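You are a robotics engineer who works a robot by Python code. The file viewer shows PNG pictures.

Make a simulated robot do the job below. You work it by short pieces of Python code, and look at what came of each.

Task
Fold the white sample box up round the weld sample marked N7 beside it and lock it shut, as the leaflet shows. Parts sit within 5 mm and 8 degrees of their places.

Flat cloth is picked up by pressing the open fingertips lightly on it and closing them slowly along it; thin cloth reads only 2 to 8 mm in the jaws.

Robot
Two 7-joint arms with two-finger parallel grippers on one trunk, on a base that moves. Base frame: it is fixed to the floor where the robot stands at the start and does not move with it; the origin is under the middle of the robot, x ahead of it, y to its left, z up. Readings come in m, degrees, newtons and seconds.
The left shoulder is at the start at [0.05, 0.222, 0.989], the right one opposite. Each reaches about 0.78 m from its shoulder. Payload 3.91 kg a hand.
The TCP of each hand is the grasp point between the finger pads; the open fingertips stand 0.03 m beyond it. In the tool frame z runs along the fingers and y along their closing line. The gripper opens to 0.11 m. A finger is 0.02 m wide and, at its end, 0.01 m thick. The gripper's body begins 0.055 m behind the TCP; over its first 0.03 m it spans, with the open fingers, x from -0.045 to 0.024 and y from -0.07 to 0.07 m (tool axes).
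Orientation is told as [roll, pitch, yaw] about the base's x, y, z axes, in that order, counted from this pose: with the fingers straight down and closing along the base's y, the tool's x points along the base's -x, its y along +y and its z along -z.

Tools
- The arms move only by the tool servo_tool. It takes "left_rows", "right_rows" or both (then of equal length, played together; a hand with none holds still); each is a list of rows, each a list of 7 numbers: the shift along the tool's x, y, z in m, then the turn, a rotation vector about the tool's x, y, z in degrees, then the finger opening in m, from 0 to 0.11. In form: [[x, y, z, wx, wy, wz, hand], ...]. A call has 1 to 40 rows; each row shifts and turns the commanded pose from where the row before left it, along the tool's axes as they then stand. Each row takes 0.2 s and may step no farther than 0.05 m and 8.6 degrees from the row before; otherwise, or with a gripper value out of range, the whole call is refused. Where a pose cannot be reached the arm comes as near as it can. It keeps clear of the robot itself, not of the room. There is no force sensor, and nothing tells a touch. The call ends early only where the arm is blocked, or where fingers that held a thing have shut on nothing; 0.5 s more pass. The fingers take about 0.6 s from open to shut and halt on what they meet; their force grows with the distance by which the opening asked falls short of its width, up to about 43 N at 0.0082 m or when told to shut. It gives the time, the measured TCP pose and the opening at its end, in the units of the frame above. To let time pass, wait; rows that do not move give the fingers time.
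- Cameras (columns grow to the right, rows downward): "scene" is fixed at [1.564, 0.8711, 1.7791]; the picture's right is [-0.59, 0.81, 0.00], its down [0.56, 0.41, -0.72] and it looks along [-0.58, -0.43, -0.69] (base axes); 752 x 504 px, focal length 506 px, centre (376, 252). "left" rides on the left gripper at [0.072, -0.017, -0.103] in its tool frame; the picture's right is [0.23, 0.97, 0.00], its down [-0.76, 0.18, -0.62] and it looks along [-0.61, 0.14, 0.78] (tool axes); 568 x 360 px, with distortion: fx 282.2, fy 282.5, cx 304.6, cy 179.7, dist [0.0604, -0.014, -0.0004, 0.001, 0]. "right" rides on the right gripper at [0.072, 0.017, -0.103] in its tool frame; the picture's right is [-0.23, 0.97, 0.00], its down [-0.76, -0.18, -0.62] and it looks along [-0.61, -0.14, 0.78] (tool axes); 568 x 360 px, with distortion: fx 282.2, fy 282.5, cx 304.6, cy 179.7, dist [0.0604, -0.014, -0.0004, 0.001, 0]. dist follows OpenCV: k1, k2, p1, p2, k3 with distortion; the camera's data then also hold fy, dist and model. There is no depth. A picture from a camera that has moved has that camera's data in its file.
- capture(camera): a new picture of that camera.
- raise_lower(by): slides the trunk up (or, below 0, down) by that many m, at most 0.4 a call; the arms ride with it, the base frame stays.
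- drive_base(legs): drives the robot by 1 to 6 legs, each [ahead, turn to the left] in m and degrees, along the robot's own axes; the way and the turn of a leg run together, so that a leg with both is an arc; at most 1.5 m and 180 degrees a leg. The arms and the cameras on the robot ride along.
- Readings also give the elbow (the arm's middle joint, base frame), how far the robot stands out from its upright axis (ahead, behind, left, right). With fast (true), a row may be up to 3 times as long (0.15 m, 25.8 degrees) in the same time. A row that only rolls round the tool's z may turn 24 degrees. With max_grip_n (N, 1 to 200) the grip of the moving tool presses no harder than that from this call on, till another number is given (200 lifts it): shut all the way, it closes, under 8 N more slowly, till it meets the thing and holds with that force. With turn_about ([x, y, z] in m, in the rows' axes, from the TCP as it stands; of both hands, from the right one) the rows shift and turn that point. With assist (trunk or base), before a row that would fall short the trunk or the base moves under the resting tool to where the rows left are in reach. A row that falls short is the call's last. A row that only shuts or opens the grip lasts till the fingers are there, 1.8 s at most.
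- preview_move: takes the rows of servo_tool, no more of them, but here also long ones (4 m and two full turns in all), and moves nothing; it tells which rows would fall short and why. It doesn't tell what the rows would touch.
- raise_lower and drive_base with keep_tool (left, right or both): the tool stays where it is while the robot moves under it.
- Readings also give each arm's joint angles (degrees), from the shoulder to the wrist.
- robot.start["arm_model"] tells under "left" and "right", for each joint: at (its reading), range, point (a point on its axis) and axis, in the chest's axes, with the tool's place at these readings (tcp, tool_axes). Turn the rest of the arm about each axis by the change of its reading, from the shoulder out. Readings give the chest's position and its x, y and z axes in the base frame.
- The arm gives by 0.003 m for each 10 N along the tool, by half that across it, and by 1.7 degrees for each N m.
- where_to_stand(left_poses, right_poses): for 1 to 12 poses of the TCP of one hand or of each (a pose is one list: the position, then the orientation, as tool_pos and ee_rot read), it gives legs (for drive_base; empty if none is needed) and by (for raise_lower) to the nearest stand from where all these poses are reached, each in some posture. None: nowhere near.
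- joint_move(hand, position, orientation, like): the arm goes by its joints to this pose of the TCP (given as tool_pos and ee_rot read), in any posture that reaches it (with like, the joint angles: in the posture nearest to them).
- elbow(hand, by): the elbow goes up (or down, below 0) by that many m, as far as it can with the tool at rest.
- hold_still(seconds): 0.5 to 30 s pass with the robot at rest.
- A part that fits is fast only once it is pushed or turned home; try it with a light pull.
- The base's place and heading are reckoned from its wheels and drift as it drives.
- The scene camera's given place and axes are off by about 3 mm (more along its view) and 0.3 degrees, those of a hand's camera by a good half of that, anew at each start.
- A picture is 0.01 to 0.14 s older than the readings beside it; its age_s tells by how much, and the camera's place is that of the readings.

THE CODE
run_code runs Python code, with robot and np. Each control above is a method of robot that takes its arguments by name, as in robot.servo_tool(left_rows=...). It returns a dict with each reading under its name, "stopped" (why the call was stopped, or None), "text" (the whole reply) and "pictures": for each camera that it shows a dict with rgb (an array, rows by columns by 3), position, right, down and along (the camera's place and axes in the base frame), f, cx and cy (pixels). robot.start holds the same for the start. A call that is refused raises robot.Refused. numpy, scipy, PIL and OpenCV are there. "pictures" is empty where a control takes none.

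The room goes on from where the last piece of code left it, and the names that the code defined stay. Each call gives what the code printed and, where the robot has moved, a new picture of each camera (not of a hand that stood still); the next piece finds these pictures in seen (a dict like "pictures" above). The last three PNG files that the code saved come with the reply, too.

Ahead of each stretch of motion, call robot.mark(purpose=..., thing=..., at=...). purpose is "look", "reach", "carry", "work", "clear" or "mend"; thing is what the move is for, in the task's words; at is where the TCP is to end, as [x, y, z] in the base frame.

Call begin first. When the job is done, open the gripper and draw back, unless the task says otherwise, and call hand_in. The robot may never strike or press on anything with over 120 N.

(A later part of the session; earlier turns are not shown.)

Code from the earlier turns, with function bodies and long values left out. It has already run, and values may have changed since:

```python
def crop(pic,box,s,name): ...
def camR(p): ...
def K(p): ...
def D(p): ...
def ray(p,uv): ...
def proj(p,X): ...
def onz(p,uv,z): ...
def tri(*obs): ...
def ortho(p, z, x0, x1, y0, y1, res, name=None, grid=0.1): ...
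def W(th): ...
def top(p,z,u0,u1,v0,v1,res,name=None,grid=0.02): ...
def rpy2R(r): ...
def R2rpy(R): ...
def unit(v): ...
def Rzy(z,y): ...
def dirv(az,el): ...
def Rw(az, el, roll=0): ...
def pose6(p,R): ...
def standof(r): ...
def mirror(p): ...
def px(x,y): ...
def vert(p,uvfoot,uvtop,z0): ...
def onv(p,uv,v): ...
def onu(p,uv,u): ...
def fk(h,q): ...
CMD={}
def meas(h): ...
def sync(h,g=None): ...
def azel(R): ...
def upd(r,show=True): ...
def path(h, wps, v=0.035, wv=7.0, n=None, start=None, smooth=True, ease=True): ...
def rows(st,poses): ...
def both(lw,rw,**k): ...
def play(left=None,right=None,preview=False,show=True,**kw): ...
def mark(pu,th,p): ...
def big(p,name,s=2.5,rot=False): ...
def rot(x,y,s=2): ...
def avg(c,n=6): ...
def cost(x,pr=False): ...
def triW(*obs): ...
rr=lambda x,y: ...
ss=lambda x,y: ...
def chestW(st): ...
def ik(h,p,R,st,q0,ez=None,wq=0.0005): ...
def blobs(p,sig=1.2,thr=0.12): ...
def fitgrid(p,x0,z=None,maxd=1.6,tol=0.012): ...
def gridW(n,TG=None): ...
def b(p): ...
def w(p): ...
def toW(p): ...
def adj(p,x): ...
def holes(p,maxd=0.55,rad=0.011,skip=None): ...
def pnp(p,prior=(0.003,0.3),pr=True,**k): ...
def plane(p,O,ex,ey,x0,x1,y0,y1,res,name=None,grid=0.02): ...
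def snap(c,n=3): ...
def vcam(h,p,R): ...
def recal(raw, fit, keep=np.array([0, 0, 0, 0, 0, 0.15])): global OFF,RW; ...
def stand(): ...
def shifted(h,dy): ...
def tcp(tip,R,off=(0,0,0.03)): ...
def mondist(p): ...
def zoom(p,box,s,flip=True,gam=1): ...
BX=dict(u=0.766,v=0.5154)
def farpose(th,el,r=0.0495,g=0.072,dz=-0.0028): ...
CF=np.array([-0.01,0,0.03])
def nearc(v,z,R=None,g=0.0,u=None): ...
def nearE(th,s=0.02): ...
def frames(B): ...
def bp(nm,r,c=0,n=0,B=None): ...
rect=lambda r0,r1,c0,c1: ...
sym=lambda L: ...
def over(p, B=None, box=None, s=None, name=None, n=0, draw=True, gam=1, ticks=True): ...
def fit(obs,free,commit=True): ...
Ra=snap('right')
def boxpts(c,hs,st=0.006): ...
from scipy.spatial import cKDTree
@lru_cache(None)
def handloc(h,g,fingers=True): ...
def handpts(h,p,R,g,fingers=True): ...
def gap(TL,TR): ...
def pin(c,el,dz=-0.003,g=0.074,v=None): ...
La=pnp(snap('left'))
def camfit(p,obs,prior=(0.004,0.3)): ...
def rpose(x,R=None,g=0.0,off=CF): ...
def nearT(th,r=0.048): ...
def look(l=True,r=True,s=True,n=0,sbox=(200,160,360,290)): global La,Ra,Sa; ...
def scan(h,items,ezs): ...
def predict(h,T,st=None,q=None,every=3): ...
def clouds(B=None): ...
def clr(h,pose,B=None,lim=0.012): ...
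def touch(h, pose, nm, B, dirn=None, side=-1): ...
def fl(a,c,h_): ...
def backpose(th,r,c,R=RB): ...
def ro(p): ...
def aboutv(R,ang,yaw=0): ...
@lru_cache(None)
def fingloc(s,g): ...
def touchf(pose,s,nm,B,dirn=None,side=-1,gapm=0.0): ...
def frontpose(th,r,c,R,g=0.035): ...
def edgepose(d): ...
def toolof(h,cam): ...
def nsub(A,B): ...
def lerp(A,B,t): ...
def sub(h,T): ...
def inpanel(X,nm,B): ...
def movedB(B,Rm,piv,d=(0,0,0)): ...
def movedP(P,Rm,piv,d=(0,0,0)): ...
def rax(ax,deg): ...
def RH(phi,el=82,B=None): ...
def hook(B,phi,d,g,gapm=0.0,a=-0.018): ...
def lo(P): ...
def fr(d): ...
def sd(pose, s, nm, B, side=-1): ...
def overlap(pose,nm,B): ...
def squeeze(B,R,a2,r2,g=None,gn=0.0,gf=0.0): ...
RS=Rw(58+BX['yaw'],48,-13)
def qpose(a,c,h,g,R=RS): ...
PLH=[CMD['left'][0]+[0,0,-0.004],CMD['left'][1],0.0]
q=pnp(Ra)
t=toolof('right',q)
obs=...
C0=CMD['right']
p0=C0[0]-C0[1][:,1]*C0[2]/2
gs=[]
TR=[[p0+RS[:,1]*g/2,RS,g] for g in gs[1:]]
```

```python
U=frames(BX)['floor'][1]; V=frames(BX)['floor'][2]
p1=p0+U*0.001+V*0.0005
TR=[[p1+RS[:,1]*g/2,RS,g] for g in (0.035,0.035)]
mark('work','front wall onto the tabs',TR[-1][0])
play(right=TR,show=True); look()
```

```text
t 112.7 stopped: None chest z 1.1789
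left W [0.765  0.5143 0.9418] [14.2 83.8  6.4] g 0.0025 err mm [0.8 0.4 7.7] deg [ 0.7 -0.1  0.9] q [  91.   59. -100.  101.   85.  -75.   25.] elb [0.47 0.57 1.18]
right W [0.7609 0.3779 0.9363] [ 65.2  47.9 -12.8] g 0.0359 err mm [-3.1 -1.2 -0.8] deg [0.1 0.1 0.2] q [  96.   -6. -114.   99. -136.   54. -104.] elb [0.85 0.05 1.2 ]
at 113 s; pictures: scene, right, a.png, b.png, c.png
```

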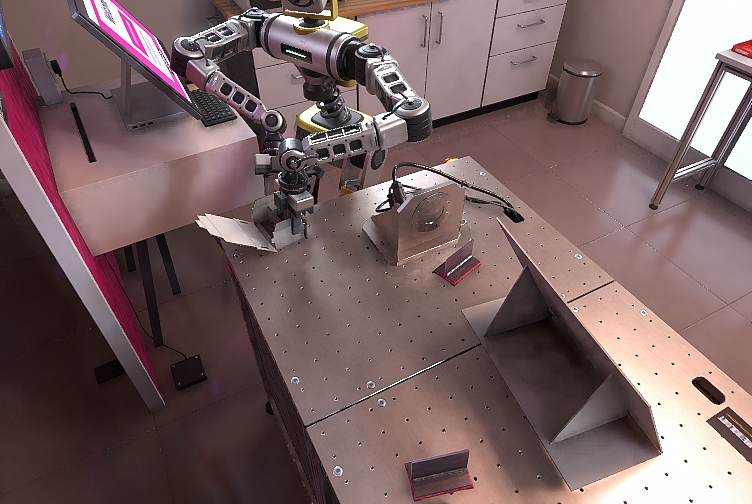

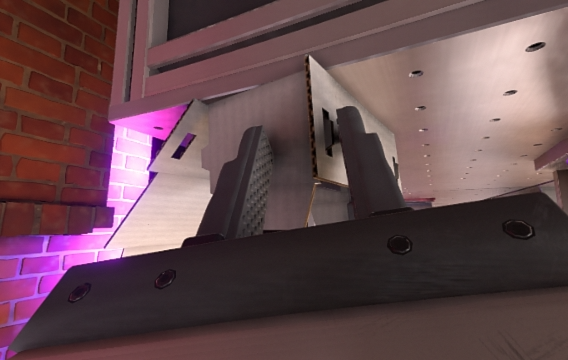

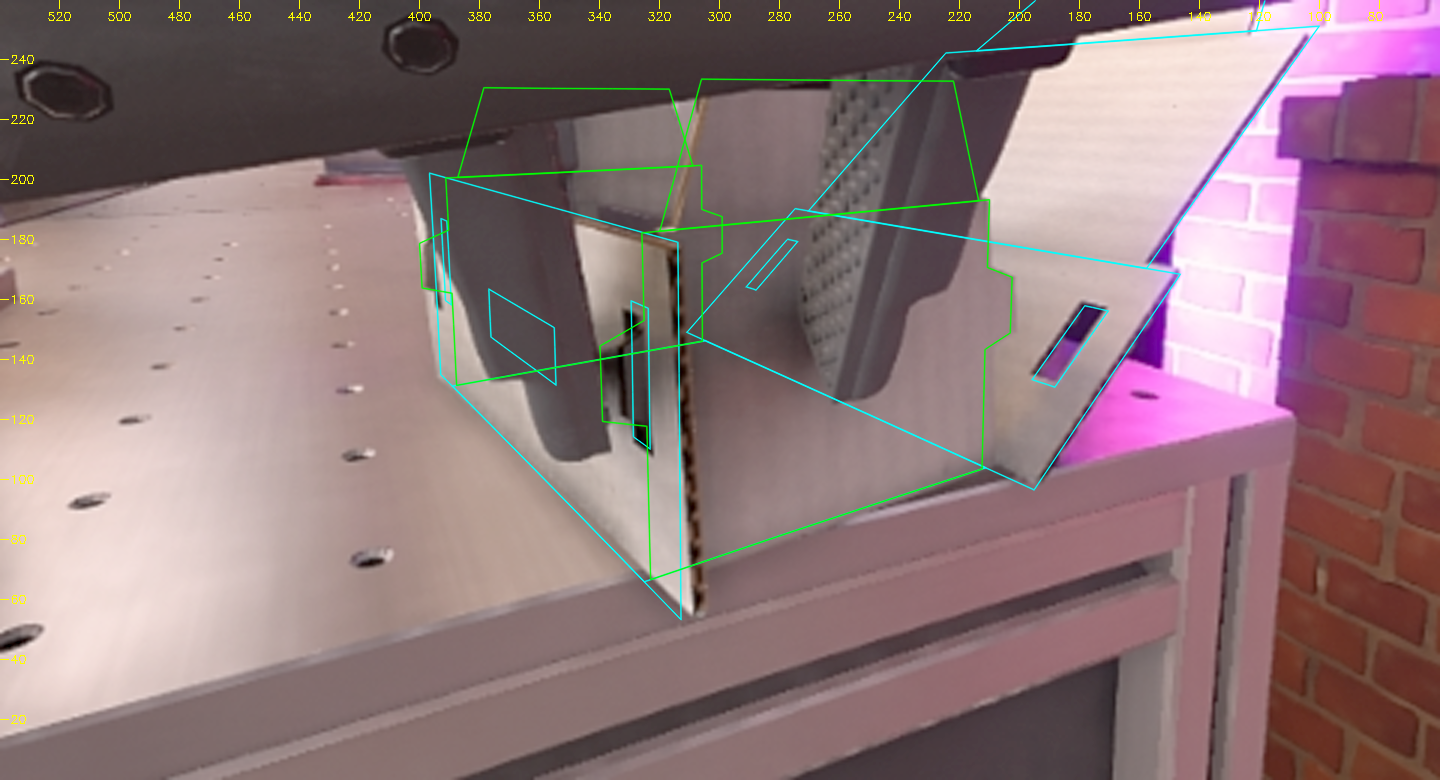

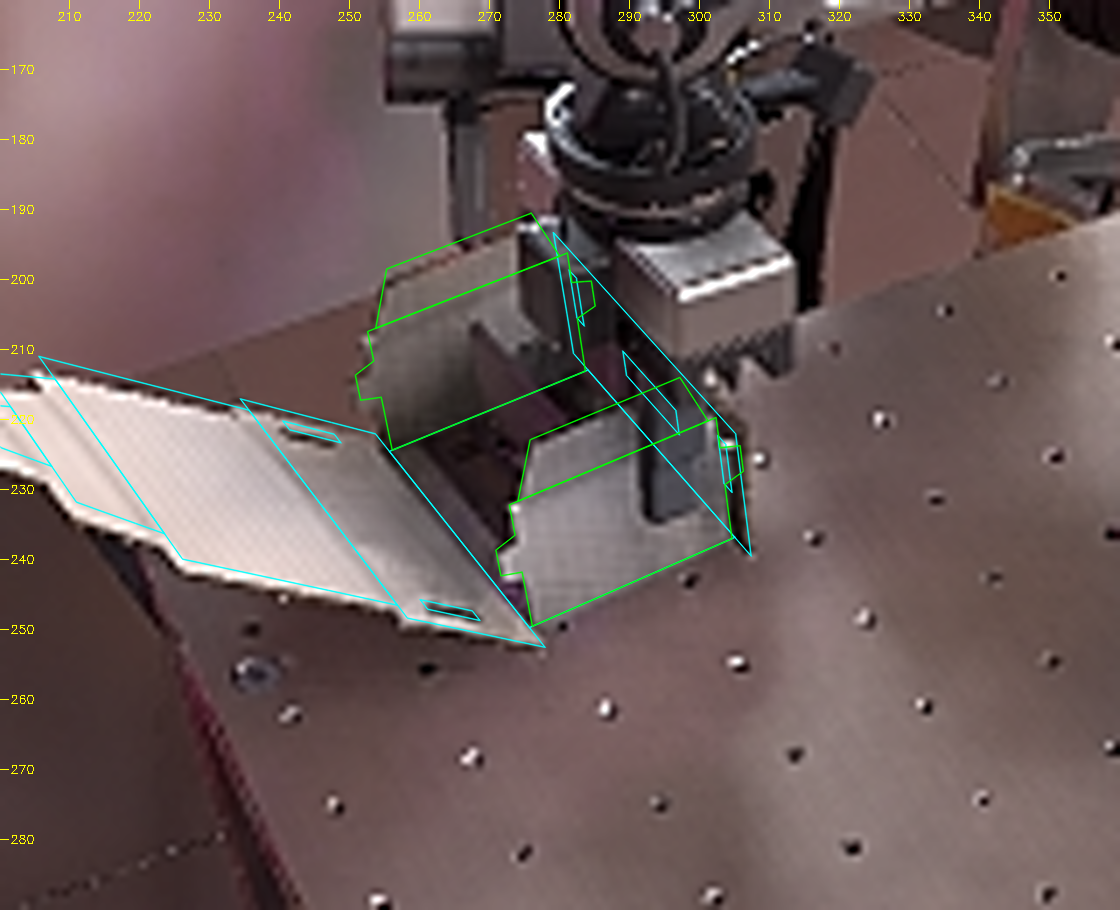

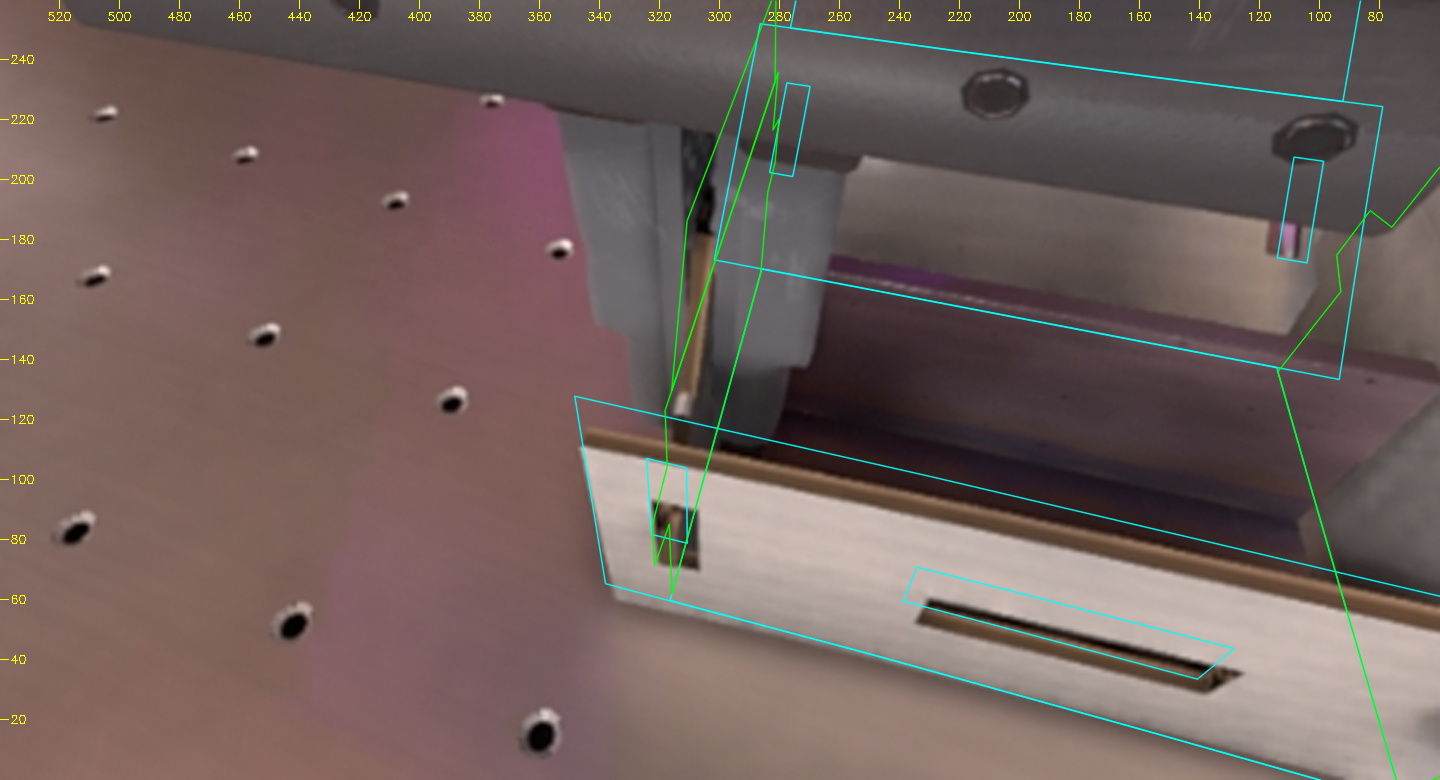

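```python
q=pnp(Ra); tR=toolof('right',q); print('right true-cmd',np.round((tR[0]-CMD['right'][0])*1e3,1)); RQ=q; over(q,name='a.png',gam=0.6,box=(130,40,390,240),s=5,draw=False)
LQ=pnp(La); over(LQ,name='c.png',box=(80,0,380,200),s=4,draw=False)
```

```text
pnp n 7 mm [ 0.8  0.4 -0.2] deg [0.07 0.02 0.05] rms 0.43
right true-cmd [-2.2 -0.3 -0.7]
pnp n 8 mm [0.5 1.7 1.1] deg [0.02 0.12 0.14] rms 0.13
at 113 s; pictures: a.png, c.png
```

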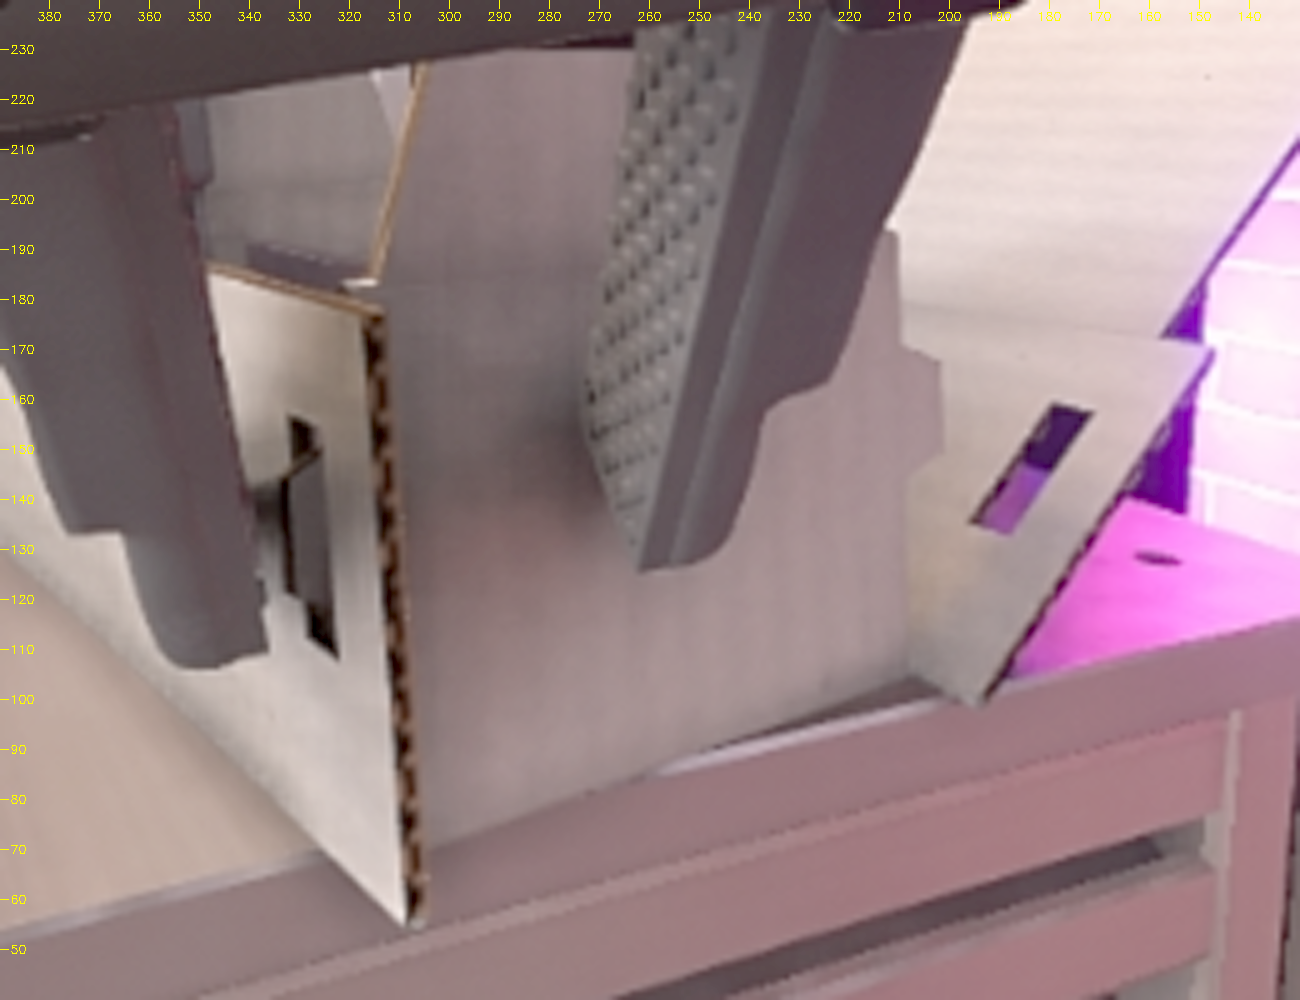

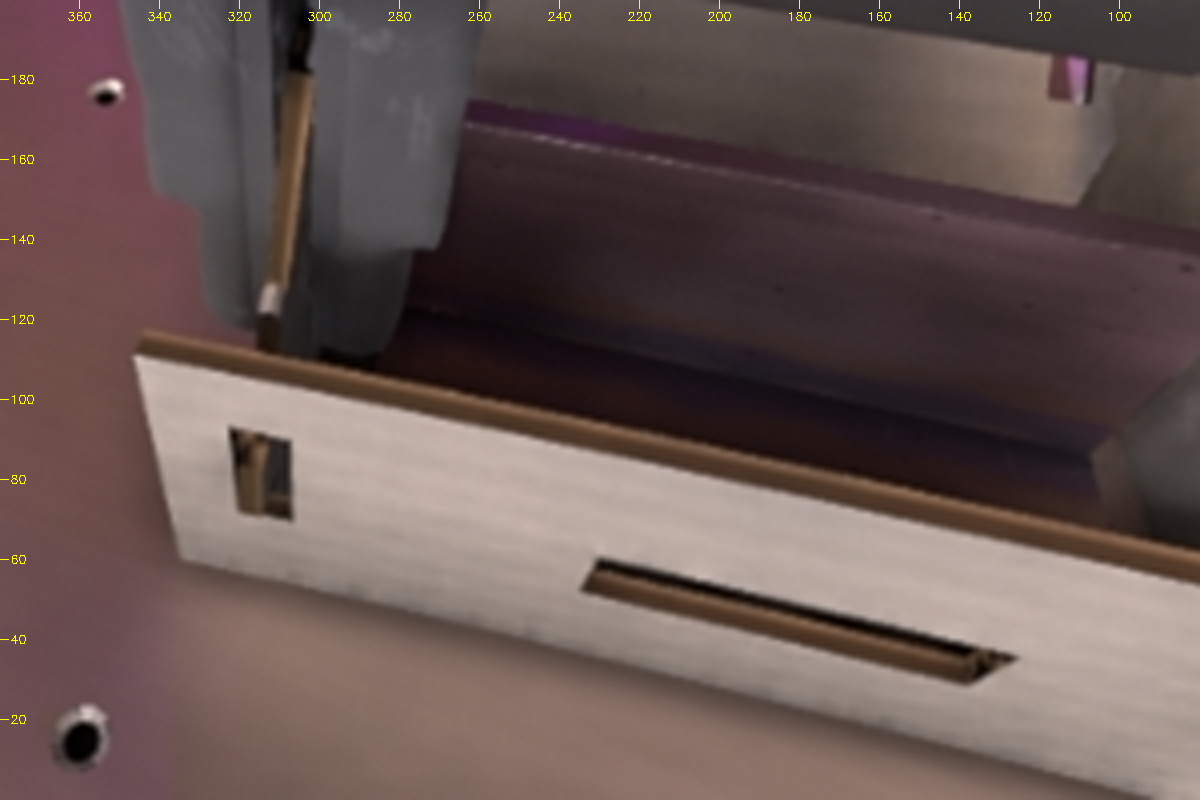

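```python
obs=[(q,('near',0.042,0.0493,-0.001),(941,363)),(q,('near',0.0295,0.0493,-0.001),(943,453)),(q,('near',0.027,0.0413,-0.001),(906,478)),(q,('near',0.0595,0.0413,-0.001),(899,231)),
(q,('near',0.042,-0.0493,-0.001),(288,480)),(q,('near',0.0295,-0.0493,-0.001),(293,595)),
(q,('front',0.06,-0.0714,0),(372,315)),(q,('front',0,-0.0714,0),(415,925)),(q,('front',0.048,-0.0557,-0.001),(288,413)),(q,('front',0.0245,-0.0617,-0.001),(339,661)),
(q,('back',0.0622,-0.0714,0.001),(1211,348)),(q,('back',0,-0.0714,0.001),(979,706)),(q,('back',0.048,-0.0617,0.001),(1095,411)),(q,('back',0.0245,-0.0557,0.001),(969,522)),
(LQ,('front',0.06,0.0714,-0.001),(134,355)),(LQ,('front',0.0,0.0714,-0.001),(180,556)),(LQ,('front',0.048,0.0617,-0.001),(229,427)),(LQ,('front',0.0245,0.0557,-0.001),(293,521)),(LQ,('front',0.0355,0.021,-0.001),(597,557)),(LQ,('front',0.0235,0.021,-0.001),(581,589)),(LQ,('front',0.0355,-0.021,-0.001),(1020,658)),(LQ,('front',0.0235,-0.021,-0.001),(972,686))]
fit(obs,['u','v','z','yaw','near','front','back'],commit=False)
fit(obs,['u','v','yaw','near','front','back'])
P=[tR[0],tR[1],0.0359]; print(clr('right',P), sd(P,1,'front',BX),sd.at,sd(P,-1,'near',BX),sd.at)
over(q,name='a.png',gam=0.6,box=(130,40,390,240),s=5,n=-0.001); over(LQ,name='c.png',box=(80,0,380,200),s=4,n=-0.001)
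```

```text
{'u': 0.7927, 'v': 0.4589, 'z': -0.0006, 'yaw': 8.5478, 'near': 92.5874, 'front': 85.0478, 'back': 40.4577} res [-0.1  0.5  0.6  0.1  1.1 -0.4 -0.9 -0.6  0.6  0.2  0.6 -2.   0.7 -0.  -1.3 -0.9  0.1 -0.1 -0.   0.7  0.6 -0.5  0.3  0.4  0.8  0.   0.1 -0.4  1.3 -0.4 -0.4
  0.4 -0.3  0.1  1.   1.  -0.8  0.7  0.1  0.3 -1.7  0.7 -0.6  0.7]
{'u': 0.7924, 'v': 0.4588, 'yaw': 8.5768, 'near': 91.9741, 'front': 85.1634, 'back': 39.5491} res [-0.4  1.3  0.4  0.9  1.   0.4 -1.4  0.4  0.7  1.2  0.8 -1.1  1.   1.4 -0.8  0.1  0.5  1.1  0.4  1.8  0.3 -0.5  0.5  1.2  0.6  0.2  0.1  0.1  1.6 -0.1 -0.2
  0.2 -0.2  0.3  1.   0.9 -1.2  0.7 -0.2  0.2 -2.8  0.6 -1.5  0.5]
{'front': 2.0, 'near': 1.0, 'nd': 11.0} -0.0011828645846586367 [ 0.0369 -0.0437] -0.0005923586013034121 [ 0.042  -0.0129]
at 113 s; pictures: a.png, c.png
```

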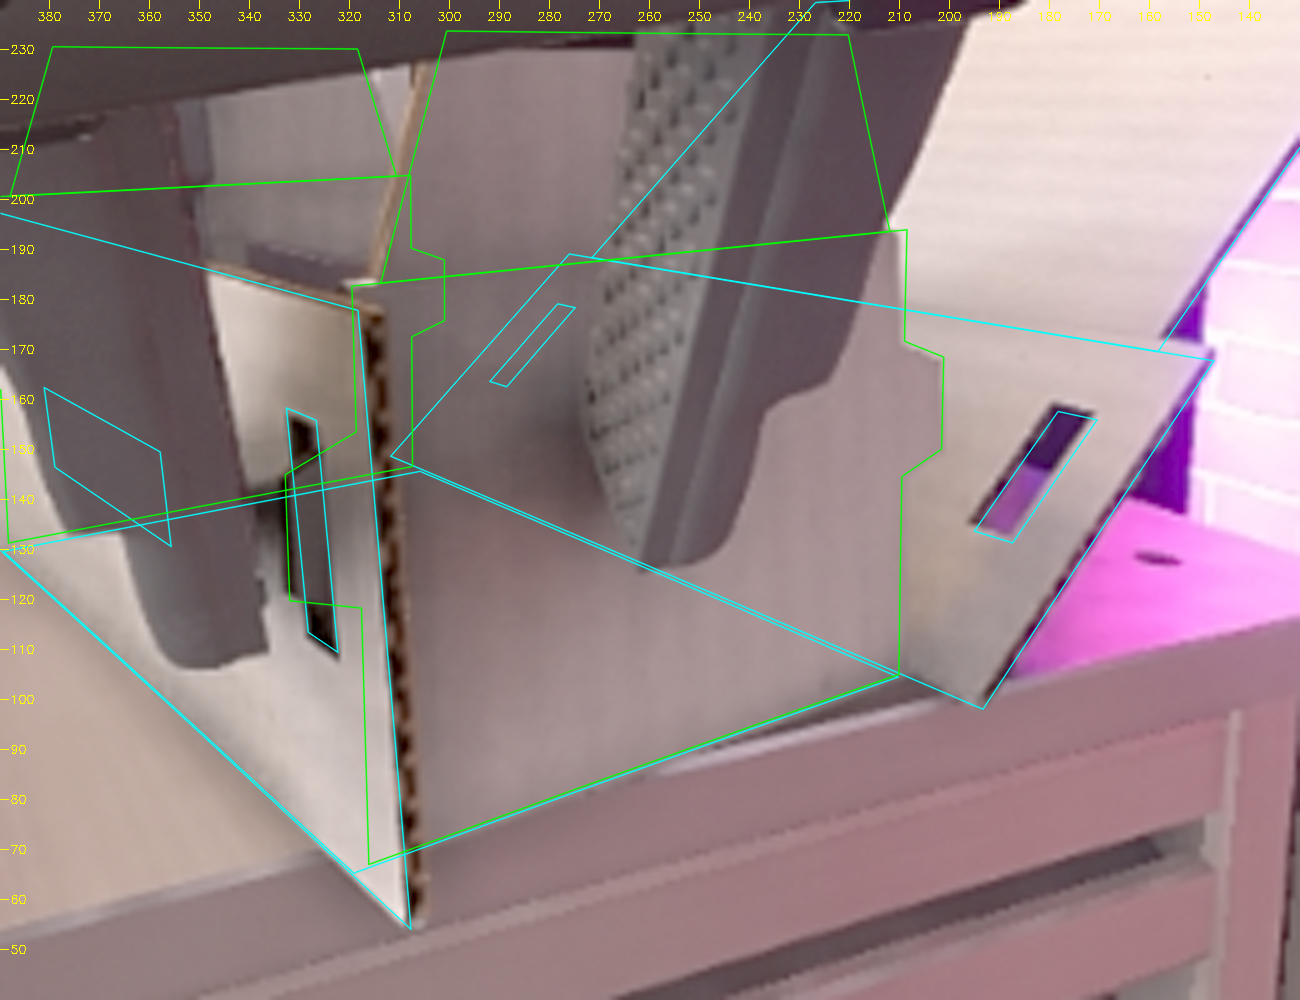

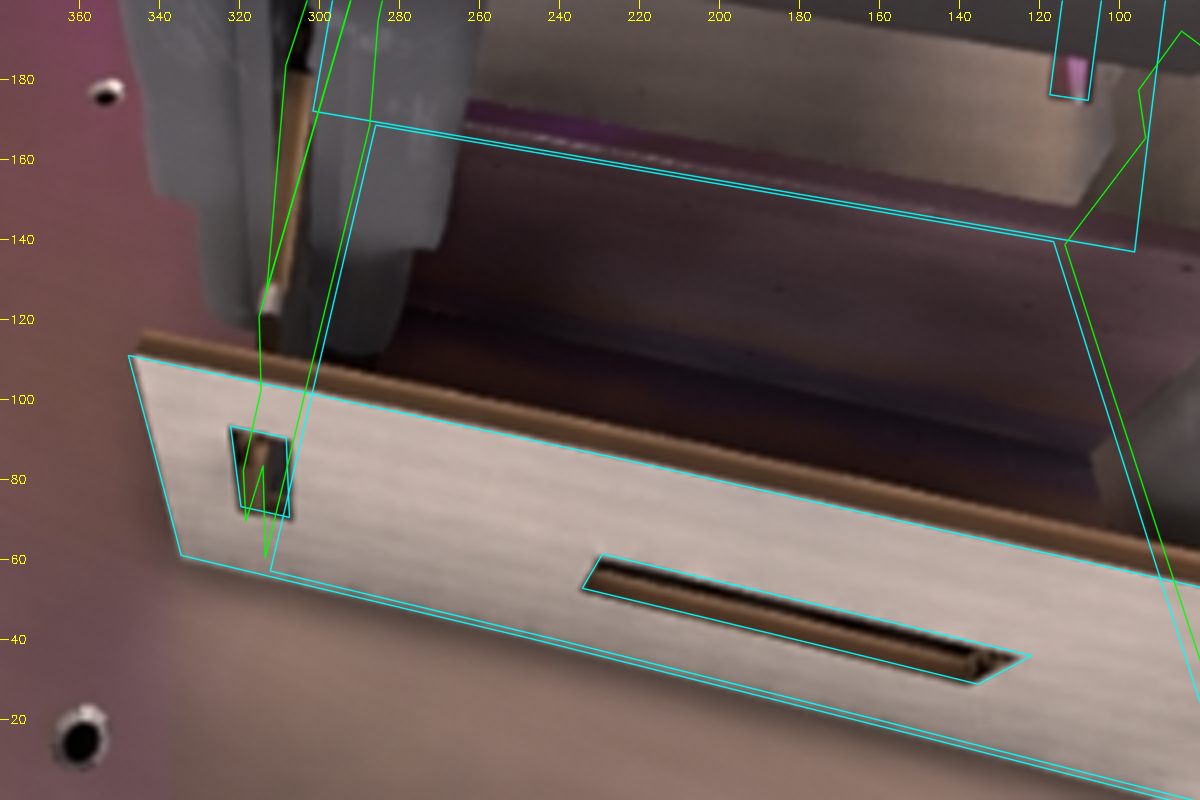

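```python
TR=[[p0+RS[:,1]*g/2,RS,g] for g in (0.0455,0.0455)]
mark('work','check that the tabs hold the front wall',TR[-1][0])
play(right=TR,show=True); look(s=False,n=-0.001)
```

```text
t 114.0 stopped: None chest z 1.1789
left W [0.7651 0.5142 0.9418] [13.9 83.8  6.4] g 0.0023 err mm [0.9 0.2 7.7] deg [ 0.7 -0.1  0.6] q [  91.   59. -100.  101.   85.  -75.   25.] elb [0.47 0.57 1.18]
right W [0.7572 0.3791 0.9373] [ 64.3  47.8 -13.2] g 0.0459 err mm [-0.8 -0.7  1. ] deg [ 0.1 -0.2 -0.4] q [  96.   -7. -114.   98. -136.   55. -104.] elb [0.85 0.05 1.2 ]
at 114 s; pictures: scene, right, a.png, c.png
```

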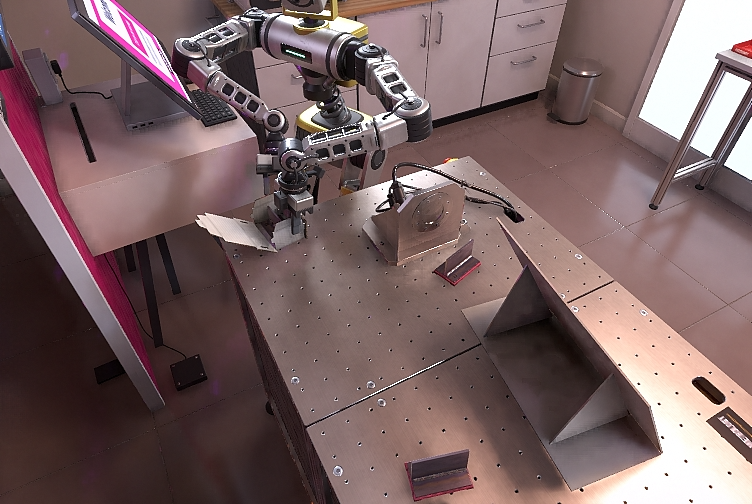

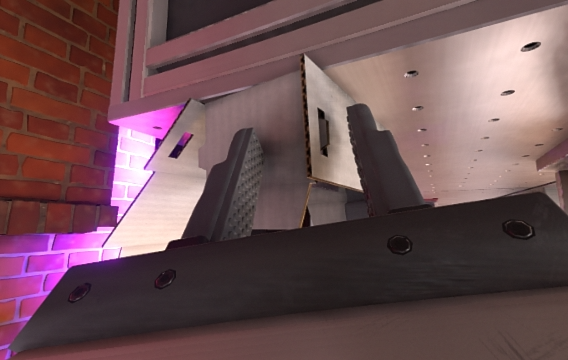

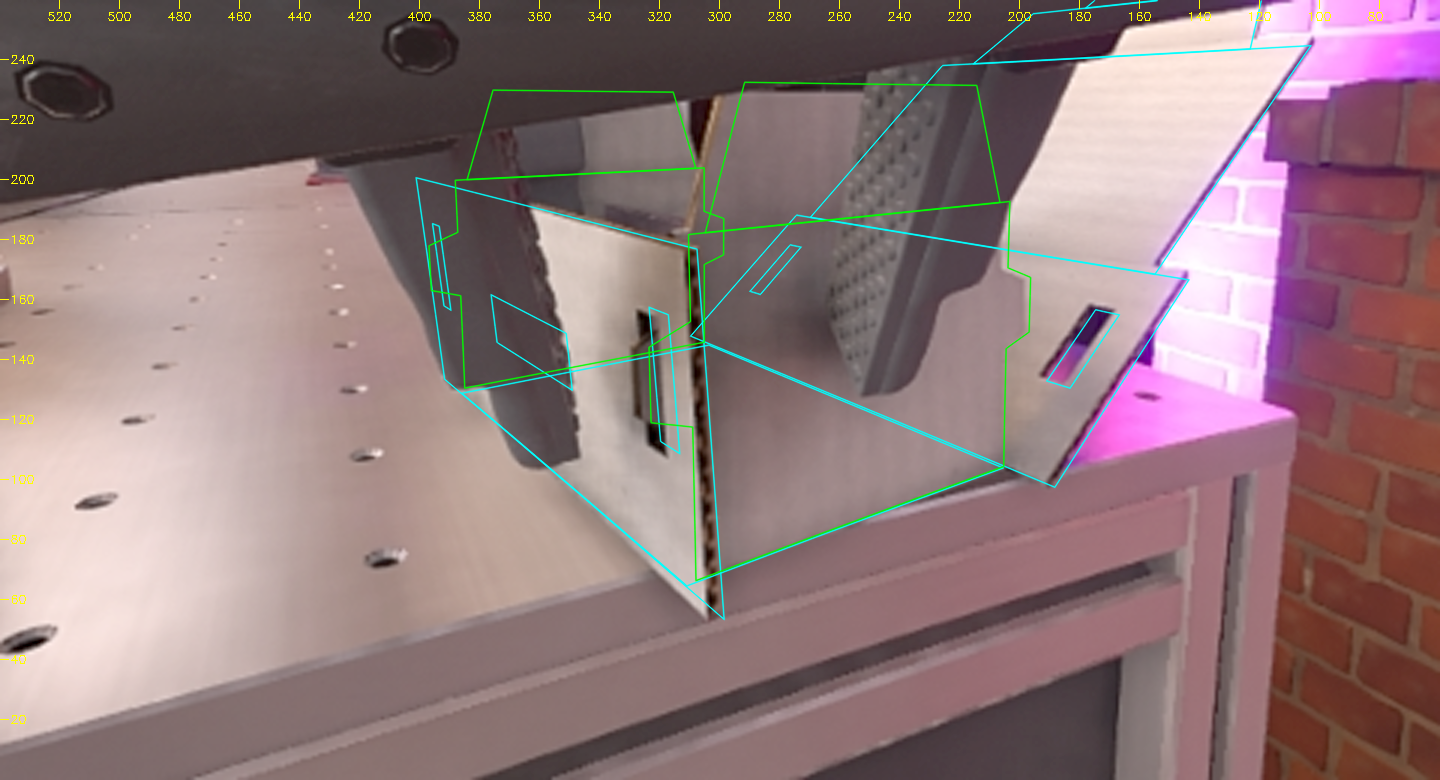

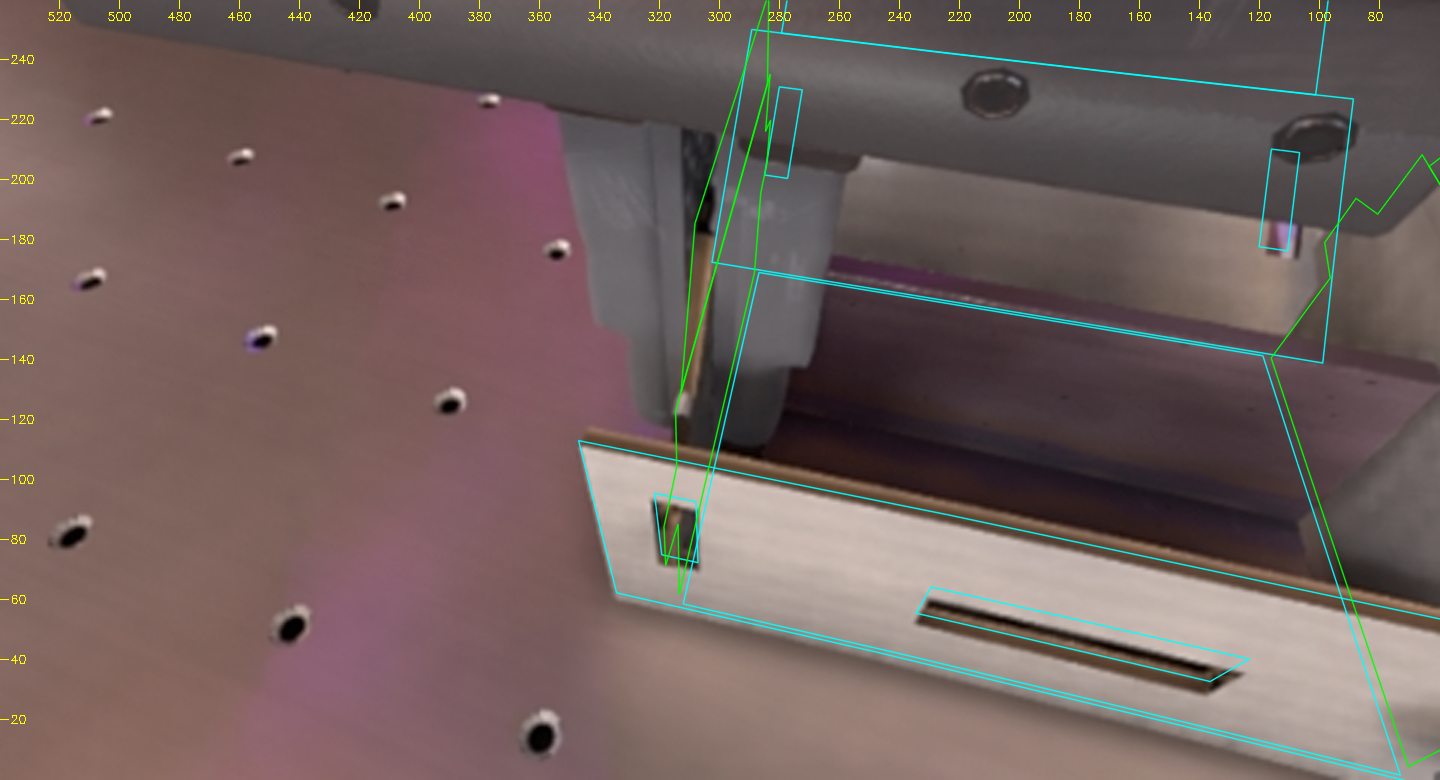

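```python
BX.update(u=0.7915,v=0.4585,yaw=7.8,near=91)
def flB(B,a,c,h):
    o,U,V,Z=frames(B)['floor']; return o+U*a+V*c+Z*h
def wide(B,a,c,h,az,el,roll,g=0.11):   # top tip corner of the -y pad at (a,c,h)
    R=Rw(az+B['yaw'],el,roll); return [flB(B,a,c,h)-R@np.array([-0.0085,-g/2,0.03]),R,g]
for u_,yaw in ((0.80,-3),(0.80,-7),(0.785,-5)):
    B=dict(BX,u=u_,v=0.479,yaw=yaw); print('---',u_,yaw)
    T=[wide(B,0.04,-0.1,0.03,88,48,-6),wide(B,0.088,-0.056,0.02,97,48,-6),wide(B,0.056,-0.058,0.05,97,48,-6),wide(B,0.0435,-0.06,0.05,90,48,0,0.087)]
    R=Rw(85+yaw,50); T.append([tcp(flB(B,-0.02,-0.045,0.063),R,np.array([0.0085,0,0.03])),R,0])
    predict('right',T,every=1)
    R=Rw(yaw,48); R2=Rw(yaw,84)
    predict('left',[[flB(B,0.06,0.02,0.235),R2,0],[flB(B,-0.02,0.03,0.095),Rw(yaw,75),0],[tcp(flB(B,-0.09,0,0.075),R,CF),R,0],[tcp(flB(B,-0.047,0,0.035),R,CF),R,0]],every=1)
print([ (j['range']) for j in robot.start['arm_model']['right']['joints']] if 'joints' in robot.start['arm_model']['right'] else robot.start['arm_model']['right'].keys())
print([ (j['range']) for j in robot.start['arm_model']['left']['joints']] if 'joints' in robot.start['arm_model']['left'] else '')
```

```text
--- 0.8 -3
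r 0 [0.778 0.351 0.924] [  97.    4. -120.  102. -134.   33. -116.] 0.0 elb [ 0.88 -0.    1.21] clear 0.112
r 1 [0.833 0.384 0.914] [  91.    4. -116.   83. -100.   24. -166.] 0.001 elb [ 0.88 -0.    1.18] clear 0.094
r 2 [0.801 0.384 0.944] [  94.    4. -113.   90. -107.   28. -155.] 0.0 elb [ 0.88 -0.    1.19] clear 0.103
r 3 [0.795 0.393 0.948] [  92.    3. -109.   91. -118.   36. -135.] 0.0 elb [0.88 0.01 1.18] clear 0.104
r 4 [0.776 0.422 0.972] [  94.   -5. -106.   86. -115.   43. -131.] 0.0 elb [0.86 0.04 1.2 ] clear 0.144
l 0 [0.861 0.496 1.116] [106.  38. -91.  74.  99. -96.   8.] 0.0 elb [0.56 0.53 1.24] clear 0.207
l 1 [0.782 0.51  0.976] [ 92.  62. -97. 104.  86. -71.  14.] 0.0 elb [0.45 0.57 1.18] clear 0.133
l 2 [0.683 0.485 0.972] [  88.   97. -104.  135.   67.  -38.   18.] 0.0 elb [0.28 0.54 1.17] clear 0.097
l 3 [0.726 0.483 0.932] [  83.   84. -107.  127.   54.  -33.   30.] 0.0 elb [0.34 0.56 1.17] clear 0.08
--- 0.8 -7
r 0 [0.77  0.353 0.924] [  96.    3. -117.  103. -137.   39. -112.] 0.0 elb [0.88 0.01 1.2 ] clear 0.111
r 1 [0.827 0.382 0.914] [ 108.   -8. -138.   86. -125.    7. -115.] 0.0 elb [0.84 0.05 1.25] clear 0.183
r 2 [0.795 0.384 0.944] [ 112.   -8. -134.   92. -124.   11. -112.] 0.0 elb [0.83 0.05 1.28] clear 0.2
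r 3 [0.789 0.393 0.948] [ 110.   -8. -129.   92. -124.   21. -103.] 0.0 elb [0.84 0.05 1.27] clear 0.195
r 4 [0.772 0.424 0.972] [ 113.  -15. -125.   86. -107.   27. -111.] 0.0 elb [0.81 0.07 1.28] clear 0.231
l 0 [0.862 0.492 1.116] [105.  38. -91.  74.  99. -96.   4.] 0.0 elb [0.56 0.53 1.24] clear 0.207
l 1 [0.784 0.511 0.976] [ 92.  62. -96. 103.  88. -71.   9.] 0.0 elb [0.45 0.57 1.18] clear 0.132
l 2 [0.683 0.493 0.972] [  88.   97. -103.  131.   76.  -36.    5.] 0.0 elb [0.28 0.54 1.17] clear 0.096
l 3 [0.726 0.488 0.932] [  83.   85. -106.  124.   63.  -31.   18.] 0.0 elb [0.33 0.56 1.17] clear 0.081
--- 0.785 -5
r 0 [0.759 0.352 0.924] [  96.    2. -117.  104. -137.   39. -112.] 0.0 elb [0.88 0.01 1.2 ] clear 0.113
r 1 [0.815 0.383 0.914] [ 108.   -8. -137.   87. -125.    6. -116.] 0.0 elb [0.84 0.05 1.25] clear 0.185
r 2 [0.783 0.384 0.944] [ 112.   -9. -133.   93. -124.   11. -114.] 0.0 elb [0.83 0.05 1.28] clear 0.201
r 3 [0.777 0.393 0.948] [ 110.   -8. -128.   93. -125.   21. -104.] 0.0 elb [0.84 0.05 1.27] clear 0.194
r 4 [0.759 0.423 0.972] [ 113.  -15. -124.   87. -108.   27. -110.] 0.0 elb [0.81 0.07 1.28] clear 0.232
l 0 [0.847 0.494 1.116] [106.  41. -91.  78.  99. -96.   8.] 0.0 elb [0.55 0.54 1.24] clear 0.202
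l 1 [0.768 0.511 0.976] [ 93.  65. -97. 106.  87. -71.  12.] 0.0 elb [0.44 0.57 1.18] clear 0.132
l 2 [0.668 0.489 0.972] [  89.  100. -105.  135.   73.  -37.    8.] 0.0 elb [0.26 0.53 1.17] clear 0.093
l 3 [0.711 0.485 0.932] [  85.   88. -109.  128.   59.  -31.   23.] 0.0 elb [0.32 0.56 1.17] clear 0.076
dict_keys(['at', 'range', 'point', 'axis', 'slides', 'tcp', 'tool_axes'])
at 114 s; pictures: none, as the robot has not moved
```

```python
print(robot.start['arm_model']['right']['range'],robot.start['arm_model']['left']['range'])
BN=dict(BX,u=0.797,v=0.479,yaw=-6.0)
def lift(B,r,c,az,el,roll,g=0.11,gapm=0.0):
    R=Rw(az+B['yaw'],el,roll); P=[bp('back',r,c,-0.001,B)-R@np.array([-0.0085,-g/2,0.03]),R,g]; nn=frames(B)['back'][3]
    for it in range(6): P[0]=P[0]+nn*(sd(P,-1,'back',B)-gapm)*0.8
    return P
LB=[]
for th,r_,c_,az,roll,gp in ((39.5,0.046,-0.056,91,-8,0.004),(47,0.047,-0.056,91,-11,0),(58,0.048,-0.057,91,-14,0),(68,0.049,-0.057,91,-14,0),(75,0.049,-0.058,91,-11,0),(77,0.05,-0.059,90,-4,0),(78,0.05,-0.06,90,0,0)):
    B=dict(BN,back=th); P=lift(B,r_,c_,az,51,roll,gapm=gp); LB.append((P,B)); at=sd.at
    X=fingloc(1,0.11)@P[1].T+P[0]; t=cKDTree(X)
    print(th,np.round(P[0],4),at,clr('right',P,B),'+y finger',{k:round(t.query(c)[0].min()*1e3) for k,c in clouds(B).items() if k in('front','near')})
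predict('right',[p for p,B in LB],every=1)
```

```text
[[-66.0, 170.0], [-23.0, 147.0], [-147.0, 147.0], [2.0, 144.0], [-164.0, 164.0], [-115.0, 115.0], [-172.0, 172.0]] [[-66.0, 170.0], [-23.0, 147.0], [-147.0, 147.0], [2.0, 144.0], [-164.0, 164.0], [-115.0, 115.0], [-172.0, 172.0]]
39.5 [0.8264 0.3871 0.907 ] [ 0.0595 -0.0713] {'back': 4.0, 'lid': 10.0, 'near': 10.0, 'table': -6.0} +y finger {'front': 16, 'near': 10}
47 [0.8207 0.3856 0.917 ] [ 0.0613 -0.07  ] {'front': 11.0, 'back': 1.0, 'lid': 6.0, 'table': 4.0} +y finger {'front': 11, 'near': 15}
58 [0.8127 0.3833 0.9262] [ 0.0619 -0.0685] {'front': 10.0, 'back': 1.0, 'lid': 5.0} +y finger {'front': 10, 'near': 20}
68 [0.8028 0.3844 0.9339] [ 0.0611 -0.0663] {'front': 8.0, 'back': 1.0, 'lid': 3.0} +y finger {'front': 8, 'near': 20}
75 [0.795  0.3863 0.9386] [ 0.0616 -0.0673] {'front': 5.0, 'back': 1.0, 'lid': 4.0, 'near': 11.0} +y finger {'front': 5, 'near': 17}
77 [0.7909 0.3917 0.9445] [ 0.0612 -0.067 ] {'front': 5.0, 'back': 1.0, 'lid': 3.0, 'near': 7.0} +y finger {'front': 6, 'near': 7}
78 [0.7893 0.3939 0.9472] [ 0.0615 -0.0709] {'front': 6.0, 'back': 1.0, 'lid': 4.0, 'near': 7.0} +y finger {'front': 6, 'near': 7}
r 0 [0.826 0.387 0.907] [  93.    0. -118.   84. -113.   28. -144.] 0.0 elb [0.87 0.02 1.19] clear 0.117
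r 1 [0.821 0.386 0.917] [  95.    0. -118.   86. -113.   29. -145.] 0.0 elb [0.87 0.02 1.2 ] clear 0.121
r 2 [0.813 0.383 0.926] [  97.    0. -118.   89. -113.   30. -146.] 0.0 elb [0.87 0.02 1.21] clear 0.125
r 3 [0.803 0.384 0.934] [  98.   -0. -117.   90. -114.   31. -144.] 0.0 elb [0.87 0.02 1.21] clear 0.129
r 4 [0.795 0.386 0.939] [  98.   -0. -116.   91. -115.   33. -140.] 0.0 elb [0.87 0.02 1.21] clear 0.131
r 5 [0.791 0.392 0.944] [  97.   -1. -114.   90. -115.   36. -133.] 0.0 elb [0.87 0.02 1.21] clear 0.131
r 6 [0.789 0.394 0.947] [  96.   -1. -113.   90. -115.   37. -130.] 0.0 elb [0.87 0.02 1.2 ] clear 0.13
at 114 s; pictures: none, as the robot has not moved
```

```python
def mkLB(BN,pr=True):
    LB=[]
    for th,r_,c_,az,roll,gp in ((39.5,0.049,-0.059,91,-3,0.003),(47,0.049,-0.058,91,-9,0),(58,0.049,-0.057,91,-13,0),(68,0.049,-0.057,91,-13,0),(75,0.049,-0.058,91,-11,0),(77,0.05,-0.059,90,-4,0),(78,0.05,-0.06,90,0,0)):
        B=dict(BN,back=th); P=lift(B,r_,c_,az,51,roll,gapm=gp); LB.append((P,B)); at=sd.at
        X=fingloc(1,0.11)@P[1].T+P[0]; t=cKDTree(X)
        if pr: print(th,np.round(P[0],4),at,clr('right',P,B),'+y',{k:round(t.query(c)[0].min()*1e3) for k,c in clouds(B).items() if k in('front','near')},inpanel(P[0]+P[1]@[-0.0085,-0.055,0.03],'back',B))
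    return LB
LB=mkLB(BN)
cen=np.array([BX['u'],BX['v'],0.9]); dd=np.array([BN['u']-BX['u'],BN['v']-BX['v'],0])
fs=(0,0,0.04,0.2,0.45,0.72,0.93,1,1); zs=(0.003,0.0065,0.0065,0.0065,0.0065,0.0065,0.0065,0.005,0.0005)
TL=[movedP(PLH,rax((0,0,1),-13.3*f),cen,dd*f+[0,0,z]) for f,z in zip(fs,zs)]; BS=[movedB(BX,rax((0,0,1),-13.8*f),cen,dd*f) for f in fs]
Vn=frames(BN)['floor'][2]; S0=[LB[0][0][0]-Vn*0.022,LB[0][0][1],0.11]
TR=path('right',[(CMD['right'][0]-V*0.036+[0,0,0.002],None,0.05),((0.79,0.345,0.925),Rw(76,50,-8),0.09),ro(S0)],n=9,ease=False)
for p,B in zip(TR,BS): print(np.round(p[0],3),clr('right',p,B))
print(gap(TL,TR)); predict('right',TR); predict('left',TL,every=8)
```

```text
39.5 [0.8245 0.388  0.9155] [ 0.0596 -0.0704] {'front': 11.0, 'back': 2.0, 'lid': 8.0, 'near': 6.0, 'table': 4.0} +y {'front': 12, 'near': 6} [ 49.  -59.  -16.6]
47 [0.8205 0.385  0.9204] [ 0.0622 -0.0707] {'front': 11.0, 'back': 1.0, 'lid': 6.0, 'table': 7.0} +y {'front': 11, 'near': 14} [ 49.  -58.  -13.3]
58 [0.812  0.3841 0.9282] [ 0.0621 -0.07  ] {'front': 8.0, 'back': 1.0, 'lid': 3.0} +y {'front': 9, 'near': 19} [ 49.  -57.   -8.8]
68 [0.8025 0.3851 0.9345] [ 0.0611 -0.0663] {'front': 7.0, 'back': 1.0, 'lid': 3.0} +y {'front': 7, 'near': 19} [ 49.  -57.   -5.9]
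75 [0.795  0.3863 0.9386] [ 0.0616 -0.0673] {'front': 5.0, 'back': 1.0, 'lid': 4.0, 'near': 11.0} +y {'front': 5, 'near': 17} [ 49.  -58.   -4.4]
77 [0.7909 0.3917 0.9445] [ 0.0612 -0.067 ] {'front': 5.0, 'back': 1.0, 'lid': 3.0, 'near': 7.0} +y {'front': 6, 'near': 7} [ 50.  -59.   -3.7]
78 [0.7893 0.3939 0.9472] [ 0.0615 -0.0709] {'front': 6.0, 'back': 1.0, 'lid': 4.0, 'near': 7.0} +y {'front': 6, 'near': 7} [ 50.  -60.   -3.4]
[0.759 0.362 0.938] {'front': 8.0, 'near': 5.0}
[0.761 0.348 0.938] {'front': 9.0}
[0.763 0.344 0.938] {'front': 10.0}
[0.77  0.344 0.935] {}
[0.78  0.345 0.93 ] {}
[0.79  0.345 0.925] {}
[0.8   0.349 0.921] {}
[0.81  0.357 0.918] {}
[0.821 0.367 0.914] {}
[ 86 100 105 111 120 129 131 124 114]
r 0 [0.759 0.362 0.938] [  96.   -4. -114.  103. -137.   55. -102.] 0.0 elb [0.86 0.04 1.2 ] clear 0.142
r 3 [0.77  0.344 0.935] [  97.    1. -116.  106. -137.   51. -105.] 0.0 elb [0.87 0.01 1.21] clear 0.122
r 6 [0.8   0.349 0.921] [  97.    4. -119.  100. -130.   36. -117.] 0.0 elb [ 0.88 -0.    1.21] clear 0.111
r 8 [0.821 0.367 0.914] [  99.    2. -123.   91. -117.   26. -130.] 0.0 elb [0.87 0.01 1.21] clear 0.123
l 0 [0.764 0.514 0.937] [  90.   59. -100.  101.   86.  -75.   24.] 0.0 elb [0.47 0.57 1.18] clear 0.122
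l 8 [0.783 0.539 0.935] [ 89.  57. -99.  91.  89. -74.   3.] 0.0 elb [0.48 0.57 1.17] clear 0.12
at 114 s; pictures: none, as the robot has not moved
```

```python
mark('reach','back wall of the sample box',TR[-1][0])
play(left=TL,right=TR,show=True); BX.update(BN); look()
```

```text
t 116.2 stopped: None chest z 1.1791
left W [0.7832 0.5382 0.9416] [-5.6 83.8  0.9] g 0.0023 err mm [ 0.1 -1.1  7. ] deg [ 0.1 -0.2 -0.1] q [ 89.  57. -98.  92.  89. -75.   4.] elb [0.48 0.57 1.17]
right W [0.8209 0.366  0.9147] [84.9 50.8 -2.8] g 0.1099 err mm [-0.3 -1.1  0.2] deg [ 0.2  0.1 -0.3] q [  98.    2. -123.   91. -118.   26. -129.] elb [0.87 0.01 1.21]
at 116 s; pictures: scene, right, left, a.png, b.png, c.png
```

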